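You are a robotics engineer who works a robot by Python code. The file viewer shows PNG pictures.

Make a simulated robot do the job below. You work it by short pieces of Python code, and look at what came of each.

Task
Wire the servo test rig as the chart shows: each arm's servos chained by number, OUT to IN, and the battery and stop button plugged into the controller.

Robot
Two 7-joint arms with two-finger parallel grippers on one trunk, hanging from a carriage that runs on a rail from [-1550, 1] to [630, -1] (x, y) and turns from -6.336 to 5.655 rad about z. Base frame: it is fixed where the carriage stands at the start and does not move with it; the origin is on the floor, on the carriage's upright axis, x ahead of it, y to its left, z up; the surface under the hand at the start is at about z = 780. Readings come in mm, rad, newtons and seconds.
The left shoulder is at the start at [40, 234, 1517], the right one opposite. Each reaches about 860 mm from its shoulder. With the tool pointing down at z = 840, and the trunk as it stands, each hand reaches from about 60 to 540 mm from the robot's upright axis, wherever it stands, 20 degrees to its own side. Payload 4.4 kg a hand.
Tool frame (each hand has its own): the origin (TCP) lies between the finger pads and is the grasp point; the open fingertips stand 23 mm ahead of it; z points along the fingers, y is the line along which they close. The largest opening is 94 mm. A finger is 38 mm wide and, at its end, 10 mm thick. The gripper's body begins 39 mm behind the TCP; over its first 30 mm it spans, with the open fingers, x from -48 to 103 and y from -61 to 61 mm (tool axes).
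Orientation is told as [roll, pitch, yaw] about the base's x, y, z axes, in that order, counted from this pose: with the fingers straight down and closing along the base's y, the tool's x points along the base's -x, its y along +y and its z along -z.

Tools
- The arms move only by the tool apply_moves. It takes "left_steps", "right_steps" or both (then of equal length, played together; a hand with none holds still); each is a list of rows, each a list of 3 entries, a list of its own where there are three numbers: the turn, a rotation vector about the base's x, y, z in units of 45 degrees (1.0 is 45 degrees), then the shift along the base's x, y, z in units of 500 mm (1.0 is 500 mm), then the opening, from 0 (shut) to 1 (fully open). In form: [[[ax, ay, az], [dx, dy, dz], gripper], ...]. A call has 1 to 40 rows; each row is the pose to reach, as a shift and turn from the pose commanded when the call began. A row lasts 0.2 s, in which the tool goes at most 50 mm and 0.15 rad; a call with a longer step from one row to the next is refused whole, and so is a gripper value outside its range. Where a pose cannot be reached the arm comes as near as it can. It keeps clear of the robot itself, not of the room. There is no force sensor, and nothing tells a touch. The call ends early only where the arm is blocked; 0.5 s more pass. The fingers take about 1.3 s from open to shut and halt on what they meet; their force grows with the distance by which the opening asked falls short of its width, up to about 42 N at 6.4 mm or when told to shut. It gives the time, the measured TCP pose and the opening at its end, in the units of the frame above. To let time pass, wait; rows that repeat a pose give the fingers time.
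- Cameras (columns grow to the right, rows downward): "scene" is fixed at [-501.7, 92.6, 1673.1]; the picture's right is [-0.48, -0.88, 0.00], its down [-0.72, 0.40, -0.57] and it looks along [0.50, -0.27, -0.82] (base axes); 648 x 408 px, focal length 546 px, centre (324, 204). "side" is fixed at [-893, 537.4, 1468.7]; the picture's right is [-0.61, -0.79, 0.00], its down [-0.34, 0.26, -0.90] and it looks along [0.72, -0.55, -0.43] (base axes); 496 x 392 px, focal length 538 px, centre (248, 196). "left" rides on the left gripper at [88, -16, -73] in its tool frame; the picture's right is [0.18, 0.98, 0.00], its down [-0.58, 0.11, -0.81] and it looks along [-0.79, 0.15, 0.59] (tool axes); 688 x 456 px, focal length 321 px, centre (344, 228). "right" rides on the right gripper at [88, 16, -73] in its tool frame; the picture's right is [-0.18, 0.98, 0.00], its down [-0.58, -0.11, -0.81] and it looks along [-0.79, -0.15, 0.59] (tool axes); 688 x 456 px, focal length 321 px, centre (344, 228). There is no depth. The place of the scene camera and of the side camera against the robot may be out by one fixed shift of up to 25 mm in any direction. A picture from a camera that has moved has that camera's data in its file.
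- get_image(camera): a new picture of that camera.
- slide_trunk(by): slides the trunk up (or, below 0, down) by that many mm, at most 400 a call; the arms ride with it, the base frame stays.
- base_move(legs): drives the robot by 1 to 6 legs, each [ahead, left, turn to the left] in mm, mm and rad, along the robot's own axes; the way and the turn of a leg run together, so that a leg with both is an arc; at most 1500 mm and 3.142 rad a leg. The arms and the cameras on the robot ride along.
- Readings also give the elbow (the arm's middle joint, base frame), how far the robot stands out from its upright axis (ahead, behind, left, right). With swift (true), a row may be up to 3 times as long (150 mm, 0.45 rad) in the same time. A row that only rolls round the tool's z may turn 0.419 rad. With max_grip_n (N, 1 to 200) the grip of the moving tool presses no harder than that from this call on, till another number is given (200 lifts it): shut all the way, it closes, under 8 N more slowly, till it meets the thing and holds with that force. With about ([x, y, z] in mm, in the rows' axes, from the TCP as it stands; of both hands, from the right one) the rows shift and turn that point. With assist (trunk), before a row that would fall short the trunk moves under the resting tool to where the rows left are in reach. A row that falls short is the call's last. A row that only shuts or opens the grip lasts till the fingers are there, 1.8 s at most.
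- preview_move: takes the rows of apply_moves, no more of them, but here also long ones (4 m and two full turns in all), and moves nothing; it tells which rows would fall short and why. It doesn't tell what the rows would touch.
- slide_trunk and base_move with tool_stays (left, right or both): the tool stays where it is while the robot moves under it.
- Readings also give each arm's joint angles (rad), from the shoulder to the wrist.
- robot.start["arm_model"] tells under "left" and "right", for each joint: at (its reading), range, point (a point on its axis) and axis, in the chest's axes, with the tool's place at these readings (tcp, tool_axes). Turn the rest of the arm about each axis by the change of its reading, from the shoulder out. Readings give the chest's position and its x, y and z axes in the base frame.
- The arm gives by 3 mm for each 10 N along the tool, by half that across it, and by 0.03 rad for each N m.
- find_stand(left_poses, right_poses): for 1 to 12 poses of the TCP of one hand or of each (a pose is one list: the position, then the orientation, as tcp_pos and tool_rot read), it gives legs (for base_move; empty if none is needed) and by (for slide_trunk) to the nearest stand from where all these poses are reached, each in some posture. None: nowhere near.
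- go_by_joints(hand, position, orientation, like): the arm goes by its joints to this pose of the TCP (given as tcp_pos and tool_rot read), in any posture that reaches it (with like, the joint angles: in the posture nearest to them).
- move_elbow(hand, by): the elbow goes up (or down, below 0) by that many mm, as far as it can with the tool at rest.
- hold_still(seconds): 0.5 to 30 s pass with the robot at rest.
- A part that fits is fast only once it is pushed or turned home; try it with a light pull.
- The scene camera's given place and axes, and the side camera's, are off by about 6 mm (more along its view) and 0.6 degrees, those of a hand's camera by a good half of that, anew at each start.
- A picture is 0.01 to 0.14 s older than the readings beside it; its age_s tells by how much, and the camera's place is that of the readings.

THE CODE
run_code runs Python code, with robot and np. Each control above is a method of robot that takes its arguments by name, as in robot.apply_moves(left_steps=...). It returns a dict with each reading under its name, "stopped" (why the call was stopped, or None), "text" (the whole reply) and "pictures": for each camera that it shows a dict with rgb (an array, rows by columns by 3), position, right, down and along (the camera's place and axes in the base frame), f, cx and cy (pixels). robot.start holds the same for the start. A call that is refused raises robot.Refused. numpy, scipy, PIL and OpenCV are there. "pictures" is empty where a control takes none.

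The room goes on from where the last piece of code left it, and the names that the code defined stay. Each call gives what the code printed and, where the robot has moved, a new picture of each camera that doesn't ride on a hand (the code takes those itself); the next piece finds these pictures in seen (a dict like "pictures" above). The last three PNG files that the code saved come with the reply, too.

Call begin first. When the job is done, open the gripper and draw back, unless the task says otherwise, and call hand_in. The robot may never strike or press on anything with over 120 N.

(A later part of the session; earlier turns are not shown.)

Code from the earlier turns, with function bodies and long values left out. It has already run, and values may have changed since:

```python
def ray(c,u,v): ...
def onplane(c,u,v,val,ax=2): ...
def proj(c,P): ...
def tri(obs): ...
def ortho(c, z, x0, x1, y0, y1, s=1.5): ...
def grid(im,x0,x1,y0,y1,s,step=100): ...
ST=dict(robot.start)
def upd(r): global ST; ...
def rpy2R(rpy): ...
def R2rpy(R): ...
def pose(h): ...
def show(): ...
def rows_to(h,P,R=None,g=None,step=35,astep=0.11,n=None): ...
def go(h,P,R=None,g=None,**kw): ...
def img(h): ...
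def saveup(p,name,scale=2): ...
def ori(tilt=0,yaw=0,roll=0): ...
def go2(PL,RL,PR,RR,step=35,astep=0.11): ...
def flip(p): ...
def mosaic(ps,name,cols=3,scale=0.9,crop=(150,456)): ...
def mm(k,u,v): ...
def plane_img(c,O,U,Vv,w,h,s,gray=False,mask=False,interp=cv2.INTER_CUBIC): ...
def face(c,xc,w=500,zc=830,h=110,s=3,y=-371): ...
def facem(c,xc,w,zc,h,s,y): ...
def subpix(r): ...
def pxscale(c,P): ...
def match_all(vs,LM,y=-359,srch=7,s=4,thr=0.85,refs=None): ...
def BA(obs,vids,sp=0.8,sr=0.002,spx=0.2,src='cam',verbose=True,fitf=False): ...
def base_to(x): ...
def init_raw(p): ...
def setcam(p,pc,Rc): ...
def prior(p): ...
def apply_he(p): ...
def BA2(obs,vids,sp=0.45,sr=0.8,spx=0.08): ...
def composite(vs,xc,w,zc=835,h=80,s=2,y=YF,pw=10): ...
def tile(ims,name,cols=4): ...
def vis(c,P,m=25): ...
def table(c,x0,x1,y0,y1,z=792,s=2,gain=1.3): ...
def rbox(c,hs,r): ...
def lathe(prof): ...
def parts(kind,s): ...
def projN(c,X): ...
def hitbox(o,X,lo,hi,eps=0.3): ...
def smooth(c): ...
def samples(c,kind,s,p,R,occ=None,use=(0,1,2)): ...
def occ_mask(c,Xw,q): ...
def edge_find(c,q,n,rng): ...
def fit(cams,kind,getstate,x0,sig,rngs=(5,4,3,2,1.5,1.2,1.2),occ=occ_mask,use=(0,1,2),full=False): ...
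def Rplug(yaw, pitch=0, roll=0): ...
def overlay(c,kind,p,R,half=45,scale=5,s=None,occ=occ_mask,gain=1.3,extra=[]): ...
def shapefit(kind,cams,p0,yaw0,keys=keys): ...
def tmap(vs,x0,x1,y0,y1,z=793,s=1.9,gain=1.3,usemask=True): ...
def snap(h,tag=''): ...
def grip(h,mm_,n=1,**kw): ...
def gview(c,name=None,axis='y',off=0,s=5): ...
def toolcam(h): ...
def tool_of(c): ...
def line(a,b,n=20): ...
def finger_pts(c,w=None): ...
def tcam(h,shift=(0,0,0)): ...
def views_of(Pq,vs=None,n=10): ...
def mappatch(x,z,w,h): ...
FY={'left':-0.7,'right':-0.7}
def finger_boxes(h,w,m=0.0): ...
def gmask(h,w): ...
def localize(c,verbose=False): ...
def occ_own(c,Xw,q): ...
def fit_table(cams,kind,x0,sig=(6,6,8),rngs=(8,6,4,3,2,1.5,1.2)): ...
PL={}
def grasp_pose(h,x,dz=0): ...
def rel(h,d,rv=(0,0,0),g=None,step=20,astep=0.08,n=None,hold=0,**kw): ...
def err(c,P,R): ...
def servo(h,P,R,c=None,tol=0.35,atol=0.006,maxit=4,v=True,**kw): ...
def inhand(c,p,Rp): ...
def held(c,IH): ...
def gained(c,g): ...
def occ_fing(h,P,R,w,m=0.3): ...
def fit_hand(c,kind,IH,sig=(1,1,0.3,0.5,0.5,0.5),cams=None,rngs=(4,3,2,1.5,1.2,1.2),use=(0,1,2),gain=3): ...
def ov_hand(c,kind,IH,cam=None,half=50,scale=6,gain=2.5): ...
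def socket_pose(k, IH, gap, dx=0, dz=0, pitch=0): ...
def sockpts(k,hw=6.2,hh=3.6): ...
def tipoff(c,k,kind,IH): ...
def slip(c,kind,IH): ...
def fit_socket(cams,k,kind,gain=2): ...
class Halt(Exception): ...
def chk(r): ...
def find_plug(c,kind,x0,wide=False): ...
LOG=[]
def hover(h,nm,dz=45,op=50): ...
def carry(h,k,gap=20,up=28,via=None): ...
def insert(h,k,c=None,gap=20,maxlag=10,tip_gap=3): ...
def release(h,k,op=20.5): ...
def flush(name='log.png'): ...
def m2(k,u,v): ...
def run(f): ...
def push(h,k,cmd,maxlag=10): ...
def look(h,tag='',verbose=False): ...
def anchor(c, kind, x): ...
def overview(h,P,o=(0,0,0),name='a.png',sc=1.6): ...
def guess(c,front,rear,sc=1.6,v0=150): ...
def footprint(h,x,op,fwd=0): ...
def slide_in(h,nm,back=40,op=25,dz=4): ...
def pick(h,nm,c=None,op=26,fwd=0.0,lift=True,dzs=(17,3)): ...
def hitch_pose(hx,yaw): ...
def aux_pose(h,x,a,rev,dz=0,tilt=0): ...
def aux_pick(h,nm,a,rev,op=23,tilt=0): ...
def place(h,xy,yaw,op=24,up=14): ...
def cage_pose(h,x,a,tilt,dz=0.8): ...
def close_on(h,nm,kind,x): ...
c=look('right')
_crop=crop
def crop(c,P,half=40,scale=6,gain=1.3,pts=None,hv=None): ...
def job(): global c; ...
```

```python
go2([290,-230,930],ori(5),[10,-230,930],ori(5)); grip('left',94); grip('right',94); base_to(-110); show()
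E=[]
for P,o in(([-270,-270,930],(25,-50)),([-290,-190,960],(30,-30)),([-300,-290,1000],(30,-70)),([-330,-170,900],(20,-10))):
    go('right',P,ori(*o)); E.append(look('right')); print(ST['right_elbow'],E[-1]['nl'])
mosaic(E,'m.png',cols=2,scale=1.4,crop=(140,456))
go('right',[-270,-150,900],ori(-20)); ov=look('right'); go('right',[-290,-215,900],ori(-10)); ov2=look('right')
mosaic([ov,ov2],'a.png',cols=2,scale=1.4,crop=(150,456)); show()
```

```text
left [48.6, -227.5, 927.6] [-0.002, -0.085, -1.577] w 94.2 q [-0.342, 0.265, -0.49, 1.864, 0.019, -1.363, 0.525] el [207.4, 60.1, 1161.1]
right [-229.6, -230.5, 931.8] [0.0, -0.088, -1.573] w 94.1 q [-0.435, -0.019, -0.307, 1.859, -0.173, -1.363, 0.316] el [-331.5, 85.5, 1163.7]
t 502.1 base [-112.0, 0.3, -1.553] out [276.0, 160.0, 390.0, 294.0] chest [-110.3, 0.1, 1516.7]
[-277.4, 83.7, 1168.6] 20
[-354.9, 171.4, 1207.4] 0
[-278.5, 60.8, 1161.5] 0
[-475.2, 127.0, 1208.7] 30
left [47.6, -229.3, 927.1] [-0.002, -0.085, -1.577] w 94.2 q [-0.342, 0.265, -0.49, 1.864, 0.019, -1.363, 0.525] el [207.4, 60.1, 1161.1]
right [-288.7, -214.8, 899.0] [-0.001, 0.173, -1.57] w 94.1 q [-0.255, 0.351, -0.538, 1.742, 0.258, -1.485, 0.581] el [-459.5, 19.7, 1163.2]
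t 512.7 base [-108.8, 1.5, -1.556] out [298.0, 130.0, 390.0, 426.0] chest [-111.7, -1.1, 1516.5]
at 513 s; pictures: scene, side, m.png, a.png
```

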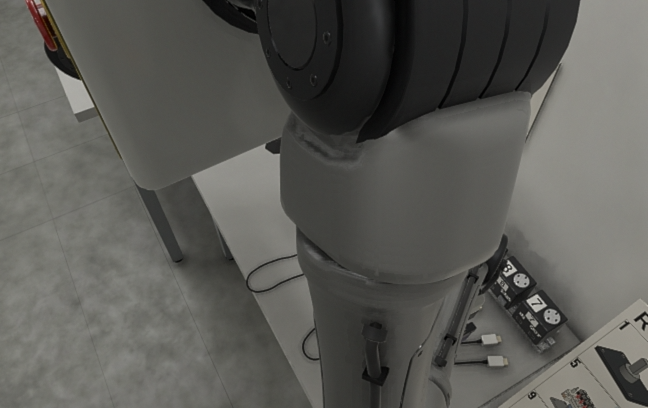

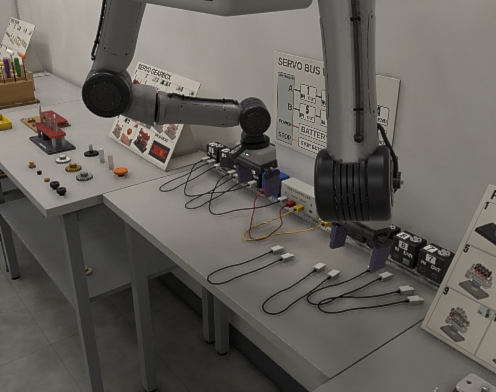

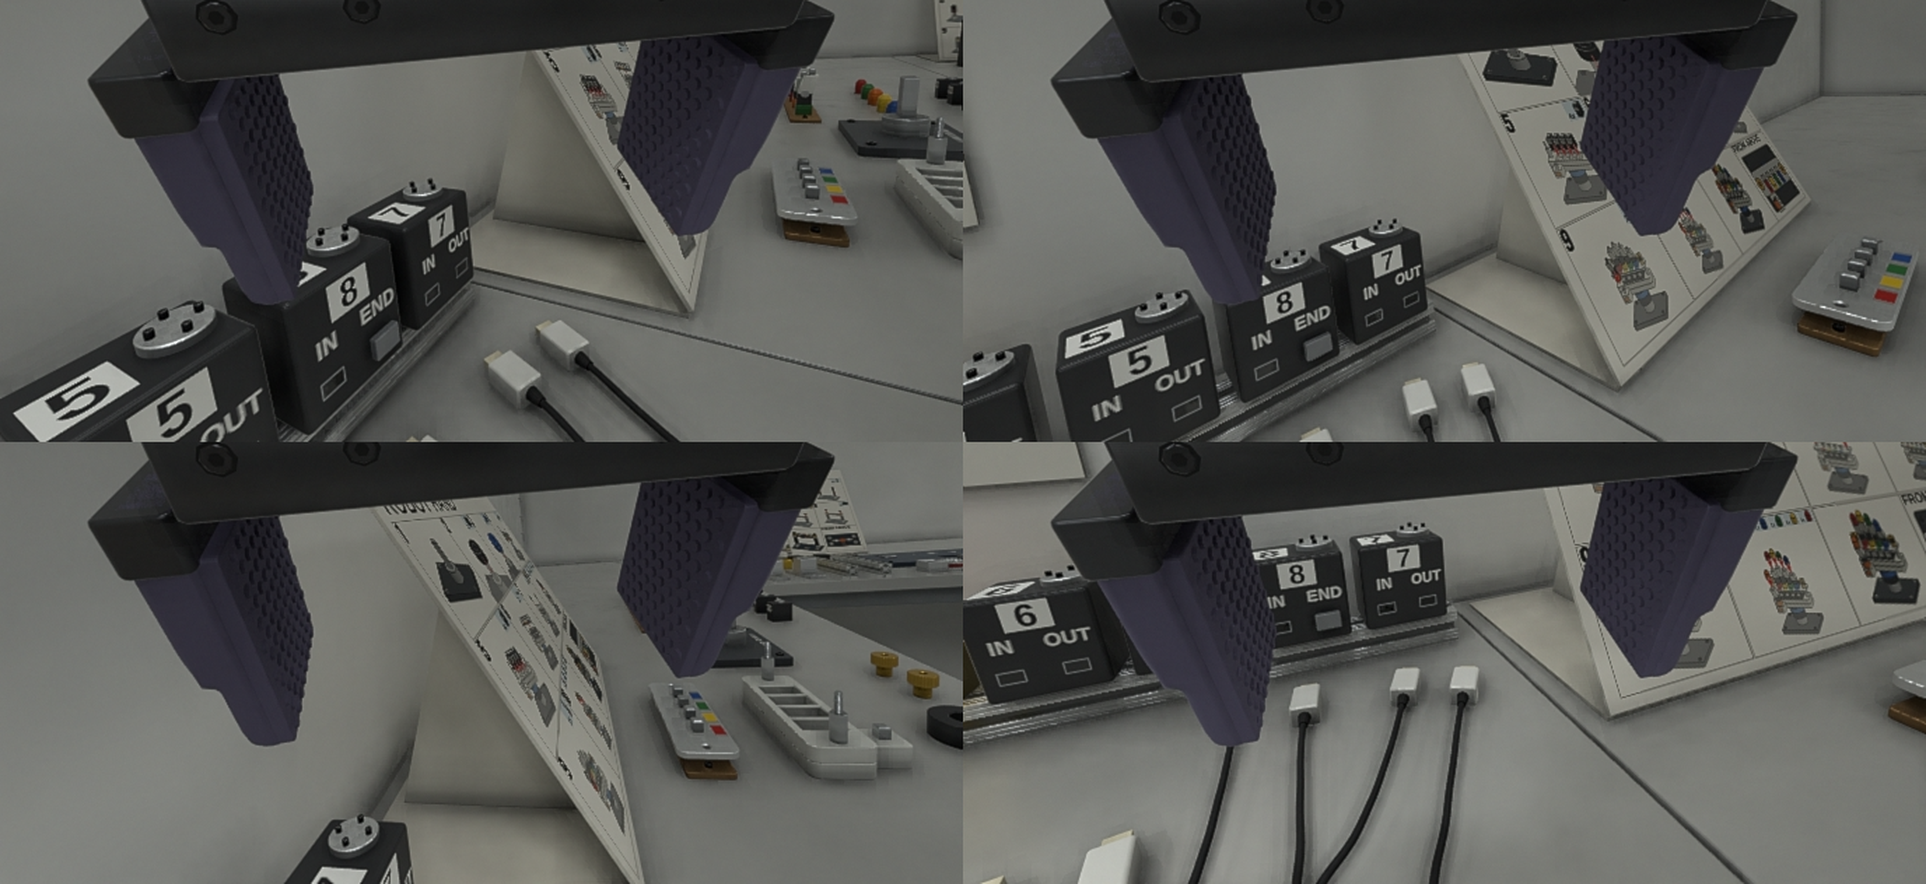

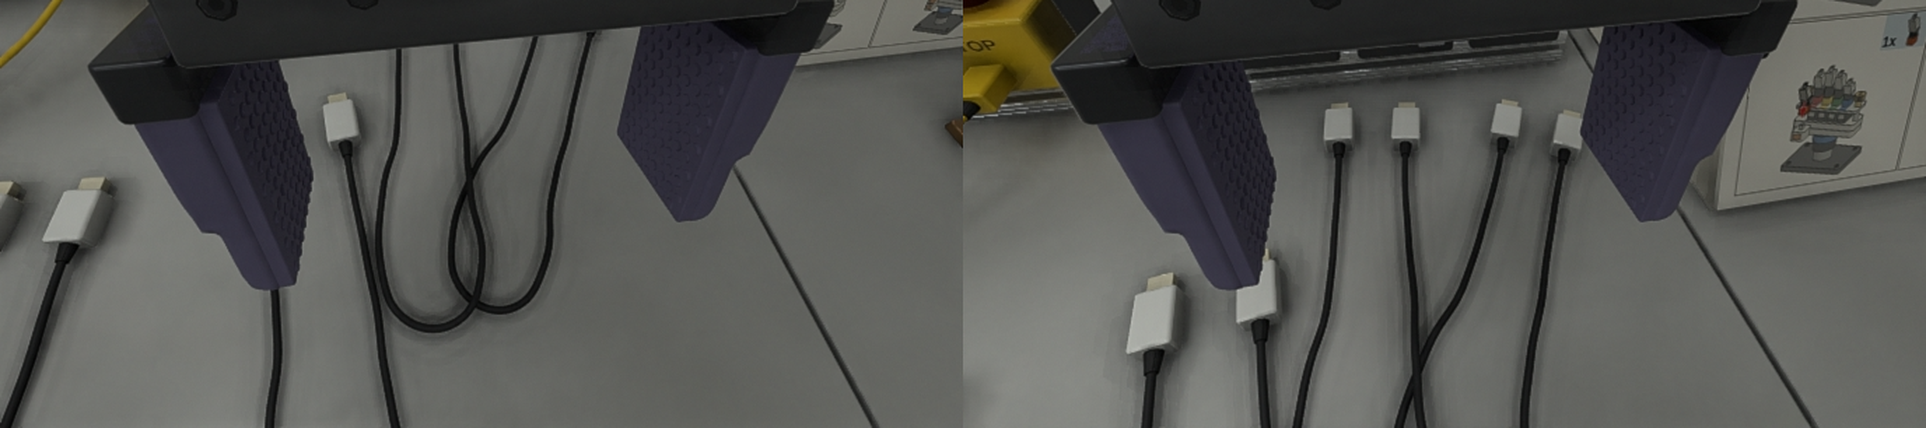

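```python
print(tri([(E[0],*m2(0,693,309)),(E[1],*m2(1,1621,382)),(E[3],*m2(3,1611,714))]))
for xx_ in (-430,-436,-442,-448):
    Ps=np.array([onplane(E[0],*m2(0,532,52),xx_,0),onplane(E[1],*m2(1,1459,54),xx_,0),onplane(E[2],*m2(2,373,510),xx_,0),onplane(E[3],*m2(3,1545,490),xx_,0),onplane(E[2],*m2(2,626,882),xx_,0),onplane(E[0],*m2(0,686,309),xx_,0),onplane(E[3],*m2(3,1608,714),xx_,0)])
    print(xx_,Ps[:,1]+(Ps[:,2]-785)*np.tan(np.radians(30)),Ps[:,2])
for nm,k,fr,re_ in(('c6b',ov,(338,103),(343,134)),('c6a',ov2,(1160-963.2,288),(1152-963.2,335))):
    g=guess(k,fr,re_,1.4); x,q=find_plug(k,'w',g,wide=True); print(nm,g,x,q['good']); PL[nm]=('w',x)
for nm in('c7a','c7b','c8a','c8b'):
    x,q=find_plug(ov2,'w',PL[nm][1]); print(nm,x-PL[nm][1],q['good'])
tile([crop(ov,(325,315),75,6,2.0),crop(ov2,(325,410),75,6,2.0)],'t.png',2)
```

```text
(array([-441.53, -237.12,  787.68]), [array([0.9, 0.5]), array([-2. , -0.5]), array([1.4, 0.1])])
-430 [-234.32 -222.74 -233.21 -217.9  -236.31 -234.99 -220.43] [ 945.55  987.38 1027.57  902.79  806.94  794.47  797.28]
-436 [-237.21 -229.47 -235.81 -228.29 -238.99 -237.89 -230.93] [ 945.19  987.59 1027.72  901.3   801.52  790.52  791.11]
-442 [-240.1  -236.19 -238.42 -238.68 -241.68 -240.8  -241.43] [ 944.83  987.79 1027.88  899.81  796.09  786.58  784.94]
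-448 [-242.99 -242.92 -241.02 -249.07 -244.36 -243.7  -251.93] [ 944.47  987.99 1028.03  898.33  790.67  782.63  778.78]
c6b [-213.5  -243.09    6.64] [-212.86 -244.31    7.21] 0.795353889465332
c6a [-175.   -238.86    4.33] [-173.3  -238.91    6.43] 0.7036850452423096
c7a [0.82 1.44 0.3 ] 0.7163903713226318
c7b [1.09 1.27 0.55] 0.8632307648658752
c8a [1.3  1.37 0.3 ] 0.8437322378158569
c8b [ 0.8   1.69 -1.6 ] 0.7541520595550537
at 513 s; pictures: t.png
```

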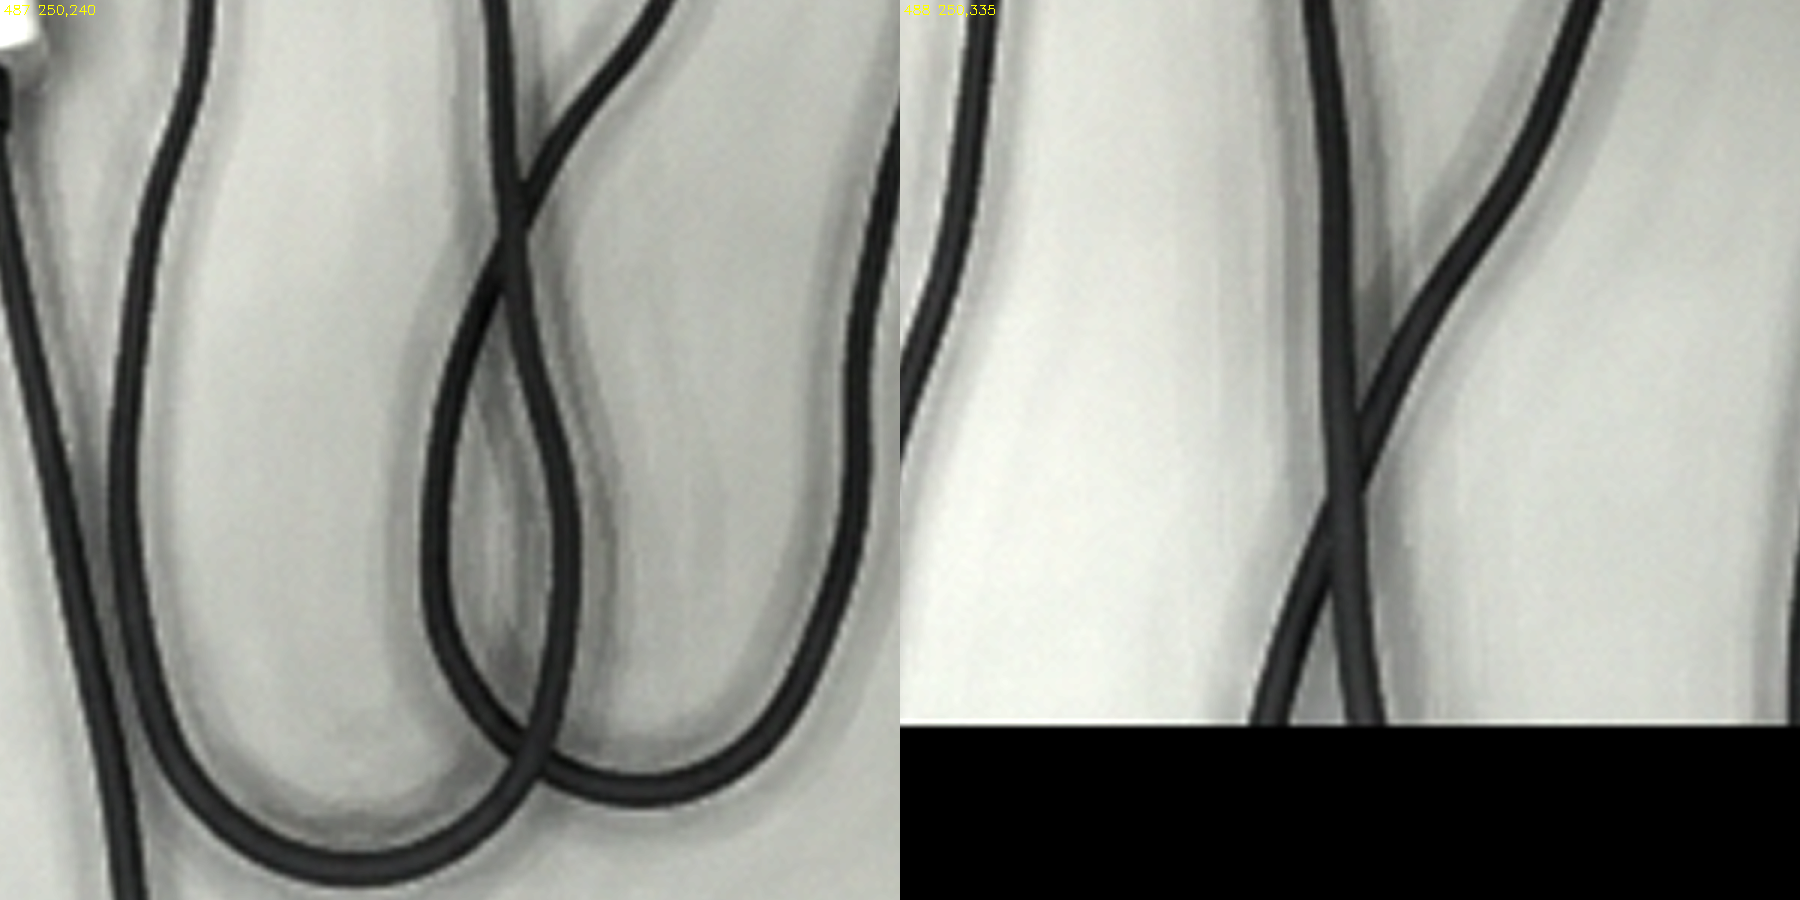

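```python
def job():
    global c
    chk(go('right',[-310,-170,930],ori(5))); base_to(-150)
    chk(go('left',[-120,-210,900],ori(5))); hover('left','c6a'); pick('left','c6a')
    chk(go('left',[-130,-200,875],ori(5,5),step=20)); chk(go('left',[-65,-155,875],ori(5,10),step=20))
    c=hover('right','c6b')
run(job); show()
```

```text
hover c6a [-173.82 -239.97    6.93] rms 0.27 good 0.83 nl 10
pick c6a d [ 1.09  0.63 -0.14] w 14.6 IH [-22.46  -0.49  21.41] fit [ 0.49  0.21  0.   -0.05] rms 0.31 nl 14 14
hover c6b [-214.91 -244.12   -4.85] rms 0.27 good 0.78 nl 7
left [-65.9, -156.6, 873.0] [0.0, -0.084, -1.395] w 14.6 q [-0.452, 0.091, -0.559, 1.676, -0.232, -1.187, 0.775] el [100.8, 101.8, 1166.7]
right [-215.2, -219.5, 849.8] [-0.004, -0.089, -1.446] w 49.8 q [-0.223, 0.141, -0.693, 1.506, -0.096, -1.175, 0.628] el [-415.9, 12.3, 1146.7]
t 528.0 base [-149.3, 0.2, -1.556] out [265.0, 181.0, 320.0, 344.0] chest [-148.4, 0.7, 1515.8]
at 528 s; pictures: scene, side, log.png
```

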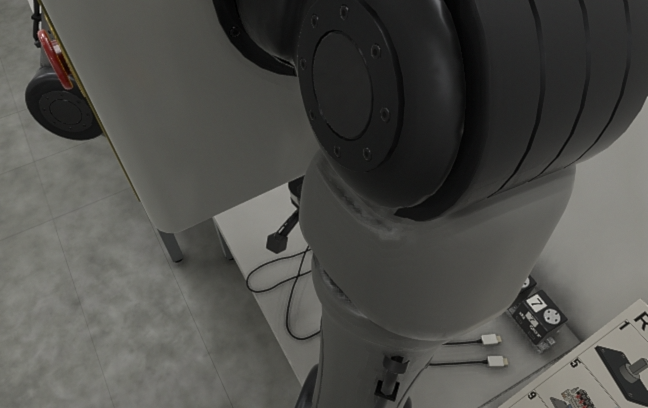

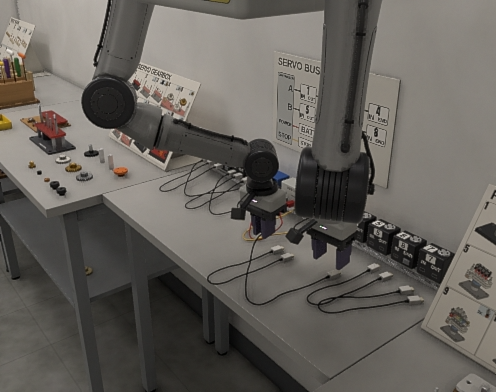

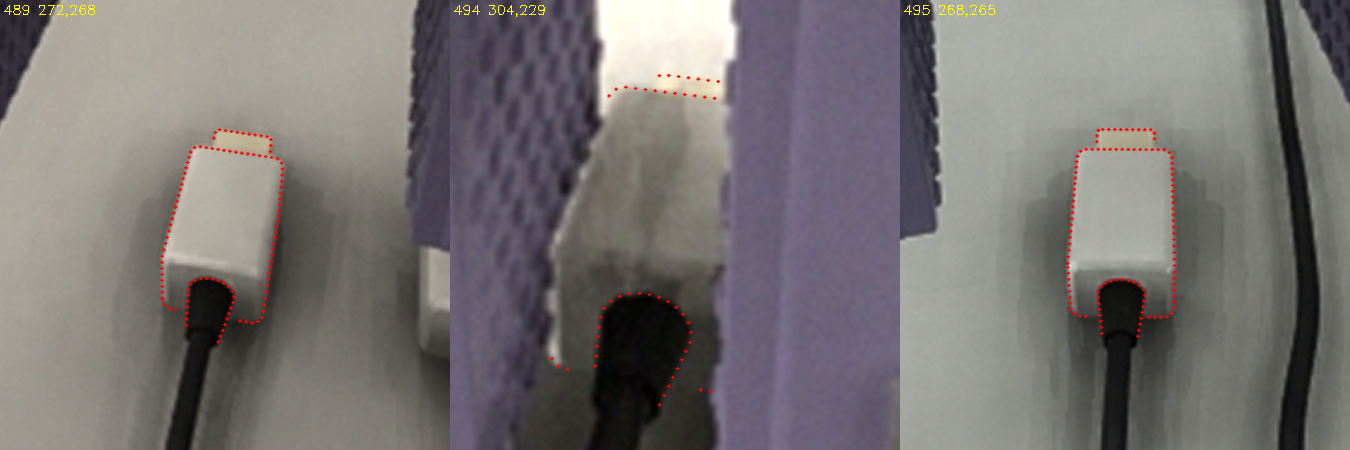

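```python
def job():
    global c,ov
    pick('right','c6b')
    chk(go2([-70,-220,905],ori(5),[-220,-230,890],ori(5),step=20,astep=0.08))
    chk(go2([-60,-300,905],ori(5),[-212,-300,890],ori(5),step=20))
    chk(go('left',[-9,-303,900],step=20))
    c=carry('right','5I'); insert('right','5I',c); release('right','5I')
    c=carry('left','B'); insert('left','B',c); release('left','B')
    chk(go2([20,-200,960],ori(5),[-190,-290,900],ori(5)))
    ov=overview('right',[-170,-170,920],(-8,0,0))
run(job); show()
```

```text
pick c6b d [ 0.19 -0.35 -1.23] w 14.5 IH [-22.38  -0.72  21.89] fit [ 0.14 -0.22 -0.    0.02] rms 0.32 nl 4 4
carry 5I slip [ 0.01  0.11  0.   -0.09] rms 0.40 good 0.81 nl 31
aim 5I [ 0.22  8.93 -0.33] [ 0.91  1.4  -5.85] nl 29 it 1
push gap/lag 8.1/0.6 7.4/1.4 6.8/2.3 6.1/3.2 6.0/4.5 5.8/5.9 4.1/5.7 3.6/6.7 1.2/5.8 -0.5/5.5 -0.5/7.0 | t [-0.05 -0.56 -0.37] [ 0.14 12.89 -5.02] slip -0.05
after light pull gap -0.54
seated 5I [ 0.22 -0.37  0.   -0.16  0.27 -0.05] rms 0.17 good 1.00
carry B slip [-0.02 -0.13 -0.    0.03] rms 0.36 good 0.88 nl 28
aim B [ 0.1   8.93 -0.19] [-5.4  -4.66  1.48] nl 20 it 5
push gap/lag 7.2/-0.2 6.7/0.8 5.8/1.4 5.8/2.8 5.7/4.3 4.1/4.2 3.7/5.3 3.1/6.2 -0.4/4.3 -0.8/5.3 -0.9/6.8 | t [-0.17 -0.8  -0.36] [-3.77  7.68  0.61] slip 0.09
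after light pull gap -0.89
seated B [-0.23 -0.31 -0.    0.22  0.12 -0.03] rms 0.24 good 0.77
left [22.6, -199.8, 961.3] [-0.001, -0.083, -1.569] w 49.7 q [-0.429, 0.312, -0.478, 2.025, 0.016, -1.428, 0.546] el [187.7, 91.0, 1175.3]
right [-169.3, -170.9, 921.7] [0.004, 0.139, -1.569] w 94.0 q [-0.307, 0.045, -0.682, 1.721, -0.066, -1.555, 0.696] el [-378.7, 44.7, 1148.6]
t 566.2 base [-149.3, 0.2, -1.556] out [252.0, 161.0, 410.0, 307.0] chest [-148.7, 0.6, 1516.5]
at 566 s; pictures: scene, side, a.png, log.png
```

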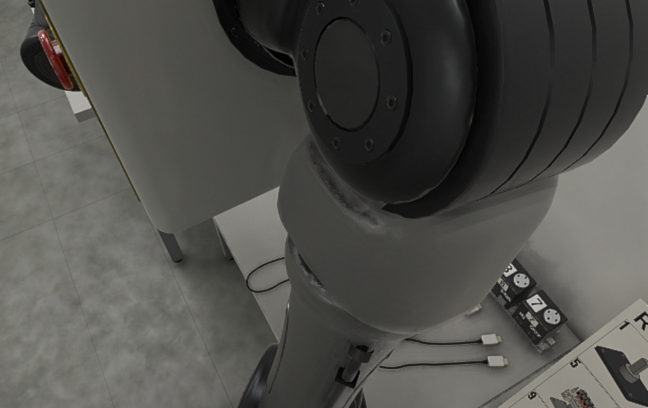

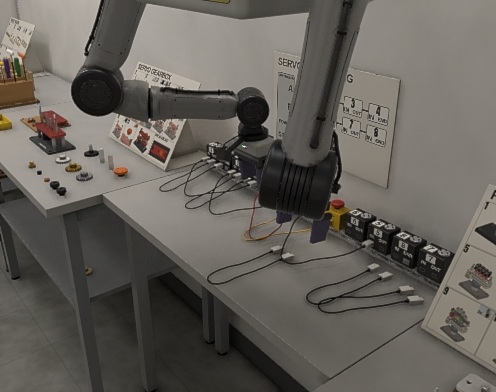

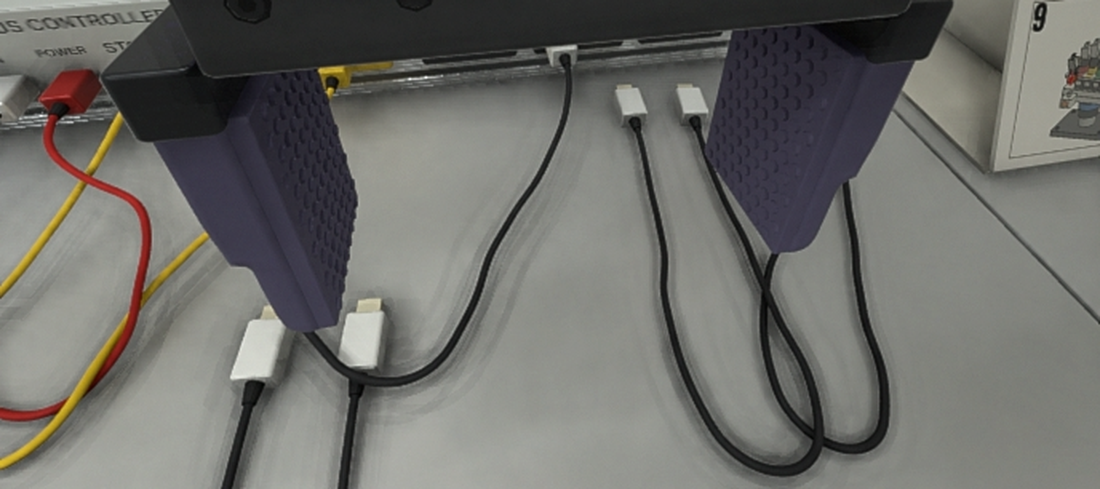

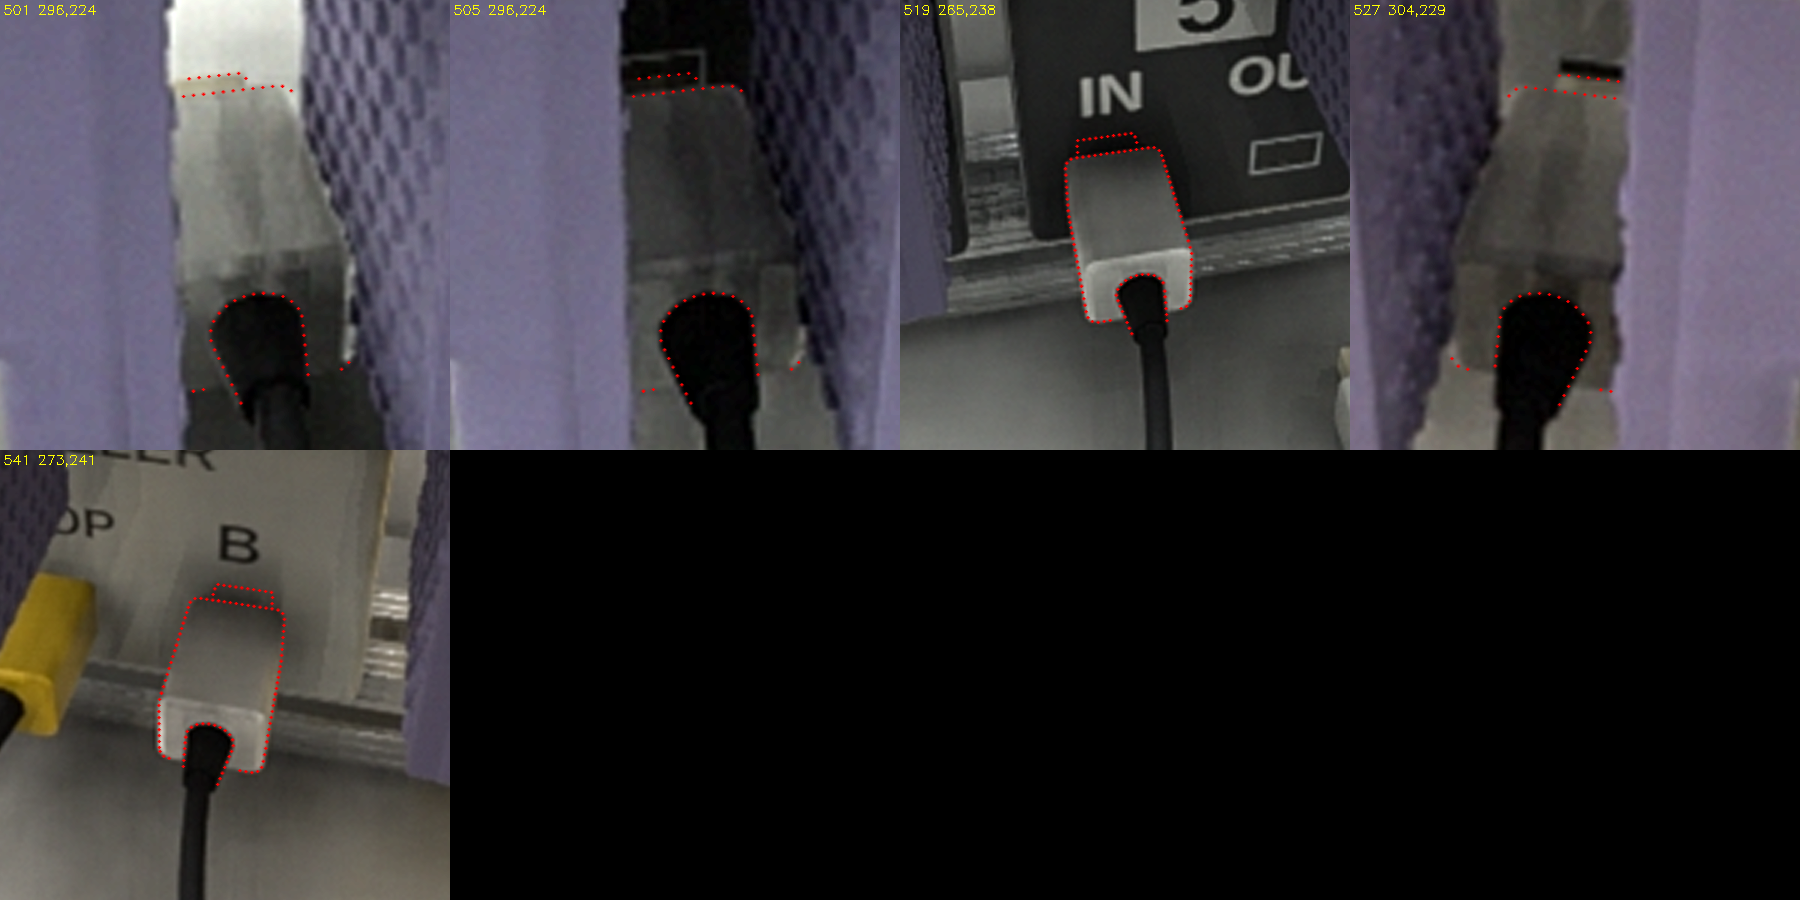

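```python
go('right',[-105,-185,880],ori(-15),g=1.0); a1=look('right'); go('right',[-150,-190,870],ori(-5,-20)); a2=look('right')
for nm in('c5a','c5b'):
    x,q=find_plug(a1,'w',PL[nm][1],wide=True); print(nm,x,q['good']); PL[nm]=('w',x)
tile([tmap([k],-220,-10,-330,-130,z=784,s=4,gain=1.1) for k in(a1,a2)],'t.png',2)
```

```text
c5a [ -59.54 -213.7    -5.68] 0.9244429469108582
c5b [ -99.28 -209.85   -5.65] 0.8244650959968567
at 568 s; pictures: scene, side, t.png
```

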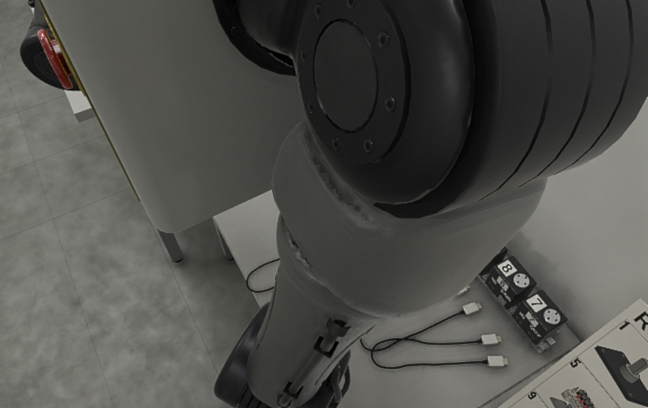

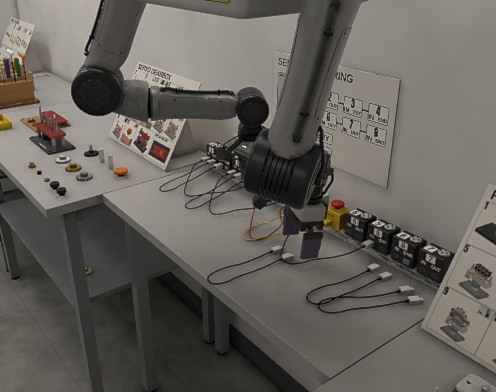

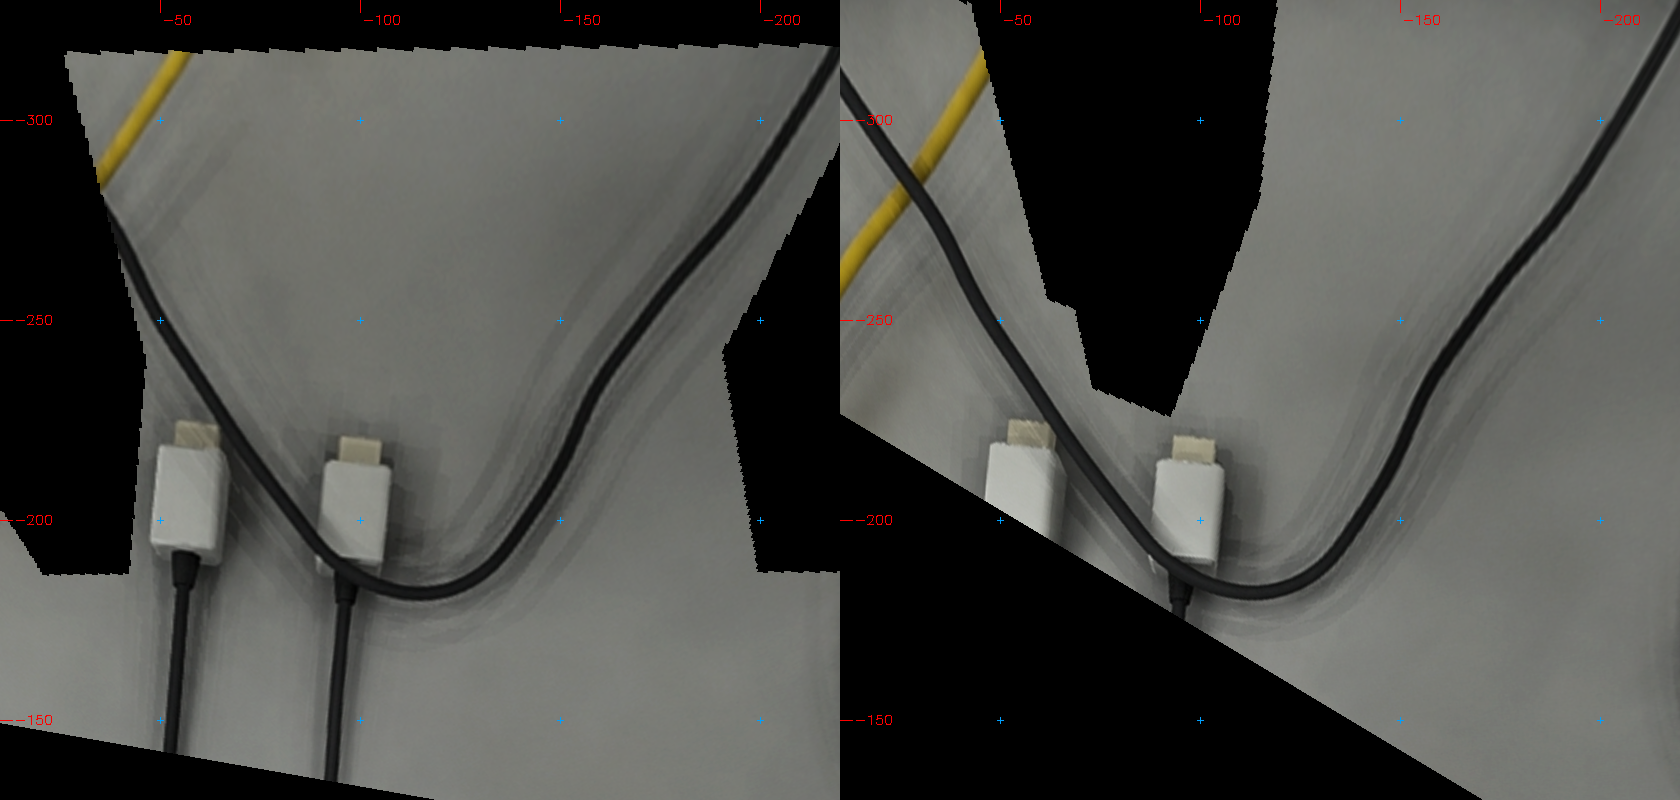

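```python
def pinch(h,xy,yaw,op=18):
    R=ori(0,yaw); P=np.r_[xy,781.6+23]-R[:,1]*FY[h]
    chk(go(h,P+[0,0,45],R,g=op/94)); grip(h,op); c=look(h)
    d,rv=err(c,P+[0,0,6],R); chk(rel(h,d,rv,step=14)); c=look(h); LOG.append(crop(c,(344,300),90,2.5,1.6))
    d,rv=err(c,P+[0,0,-0.8],R); chk(rel(h,d)); c=look(h); print('pinch',err(c,P,R)[0],c['nl'])
    grip(h,0); print('w',ST[h+'_grip_width']); LOG.append(crop(look(h),(344,300),90,2.5,1.6))
def job():
    global ov
    h='right'; chk(go(h,[-95,-130,875],ori(0,-5)))
    pinch(h,(-92.3,-128),-5)
    chk(rel(h,[0,0,3])); chk(rel(h,[4,50,0],step=5)); grip(h,16); chk(rel(h,[0,0,50]))
    ov=overview(h,[-90,-100,900],(-15,0,0))
run(job); show()
```

```text
pinch [-0.08 -0.04  1.03] 0
w 2.7
left [22.2, -200.6, 961.8] [0.0, -0.084, -1.566] w 49.7 q [-0.428, 0.314, -0.476, 2.021, 0.016, -1.426, 0.546] el [186.4, 91.8, 1176.6]
right [-89.4, -98.3, 898.9] [0.0, 0.261, -1.571] w 93.5 q [-0.36, -0.113, -0.759, 1.51, -0.147, -1.513, 0.778] el [-320.6, 65.2, 1160.6]
t 579.6 base [-149.3, 0.2, -1.556] out [249.0, 161.0, 410.0, 298.0] chest [-148.7, 0.5, 1517.0]
at 580 s; pictures: scene, side, a.png, log.png
```

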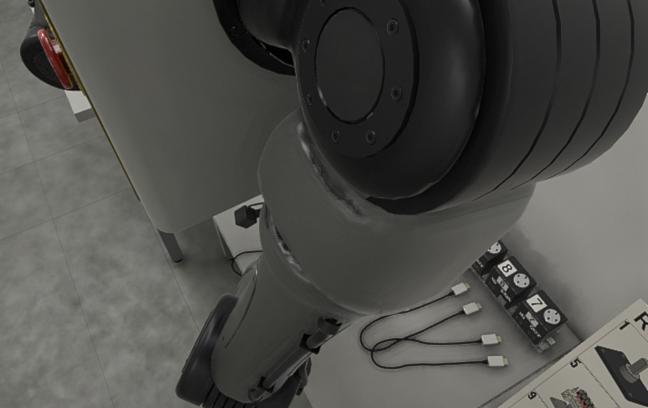

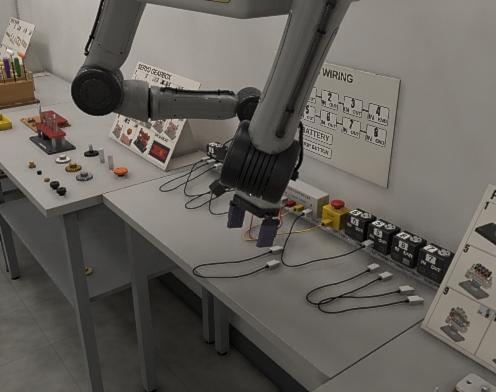

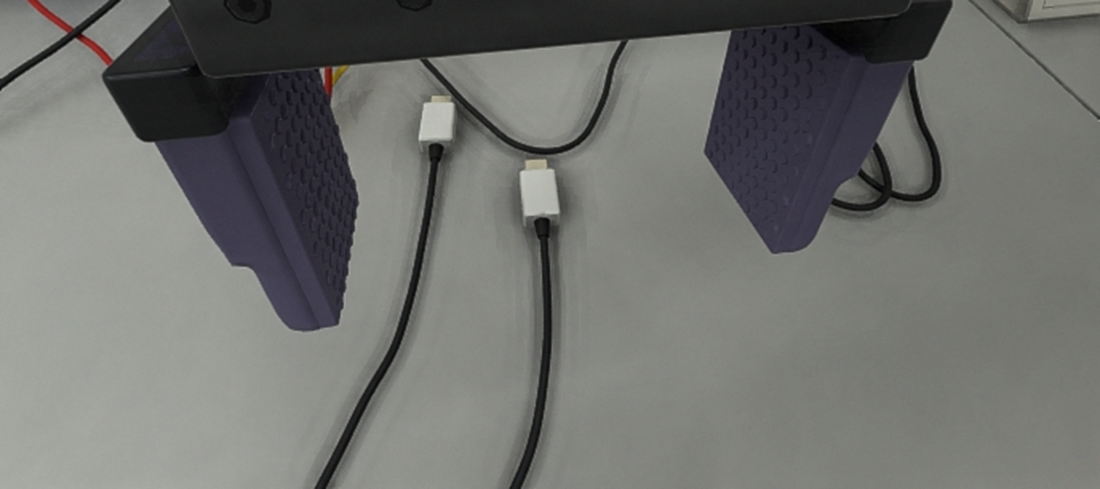

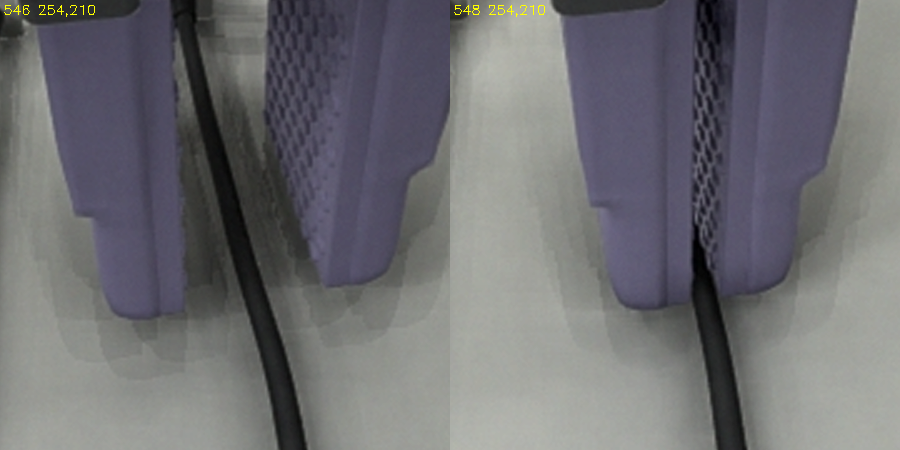

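```python
pa=onplane(ov,430/1.6,200/1.6+150,783); pb=onplane(ov,413/1.6,285/1.6+150,783); print(pa,pb)
def job():
    global ov
    h='right'; m=(pa+pb)/2; d=pa-pb; yw=np.degrees(np.arctan2(d[1],d[0]))+90
    chk(go(h,[m[0],m[1],875],ori(0,yw))); pinch(h,m[:2],yw)
    chk(rel(h,[0,0,3])); chk(rel(h,[3,38,0],step=5)); grip(h,16); chk(rel(h,[0,0,50]))
    ov=overview(h,[-85,-110,900],(-15,0,0))
    for nm,g in(('c5a',(-57,-176,-5)),('c5b',(-95,-160,-4))):
        x,q=find_plug(ov,'w',g,wide=True); print(nm,x,q['good']); PL[nm]=('w',x)
    chk(go(h,[-230,-230,890],ori(5)))
    hover(h,'c7a'); pick(h,'c7a',op=24,fwd=0.5)
    c=carry(h,'6I',via=[[-250,-300,885],[-145,-303,885]]); insert(h,'6I',c); release(h,'6I')
    chk(go(h,[-200,-290,900])); ov=overview(h,[-270,-200,915],(-3,0,0),name='b.png')
run(job); show()
```

```text
[ -50.61 -162.7   783.  ] [ -42.27 -123.46  783.  ]
pinch [ 15.51 -15.99 -76.65] 1
w 0.0
c5a [ -52.56 -184.35   -8.09] 0.2755202651023865
c5b [-100.78 -166.09   -4.1 ] 0.8965957760810852
hover c7a [-251.84 -334.68   -3.72] rms 0.24 good 0.88 nl 18
pick c7a d [-0.16  0.33 -0.65] w 14.8 IH [-22.62  -0.72  21.52] fit [ 0.29 -0.22  0.   -0.01] rms 0.31 nl 3 3
carry 6I slip [-0.04  0.11  0.   -0.08] rms 0.37 good 0.91 nl 29
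aim 6I [ 0.26  8.71 -0.32] [-1.9   1.03 -4.6 ] nl 23 it 2
push gap/lag 7.6/0.4 6.4/0.7 6.2/2.0 6.3/3.5 5.9/4.6 4.0/4.2 3.4/5.2 1.0/4.2 0.2/5.0 -0.6/5.7 -0.6/7.1 | t [-0.05 -0.66 -0.31] [-3.95 11.71  3.77] slip -0.05
after light pull gap -0.61
seated 6I [ 0.13 -0.42  0.01  0.21  0.54 -0.01] rms 0.23 good 0.99
left [19.9, -200.2, 962.2] [0.004, -0.086, -1.57] w 49.7 q [-0.428, 0.312, -0.48, 2.023, 0.01, -1.429, 0.546] el [185.6, 90.8, 1173.7]
right [-272.2, -202.0, 913.9] [0.001, 0.05, -1.572] w 93.8 q [-0.298, 0.279, -0.62, 1.813, 0.077, -1.447, 0.679] el [-471.9, 35.4, 1160.6]
t 615.6 base [-149.3, 0.2, -1.556] out [263.0, 161.0, 409.0, 394.0] chest [-149.1, 0.2, 1515.0]
at 616 s; pictures: scene, side, a.png, b.png, log.png
```

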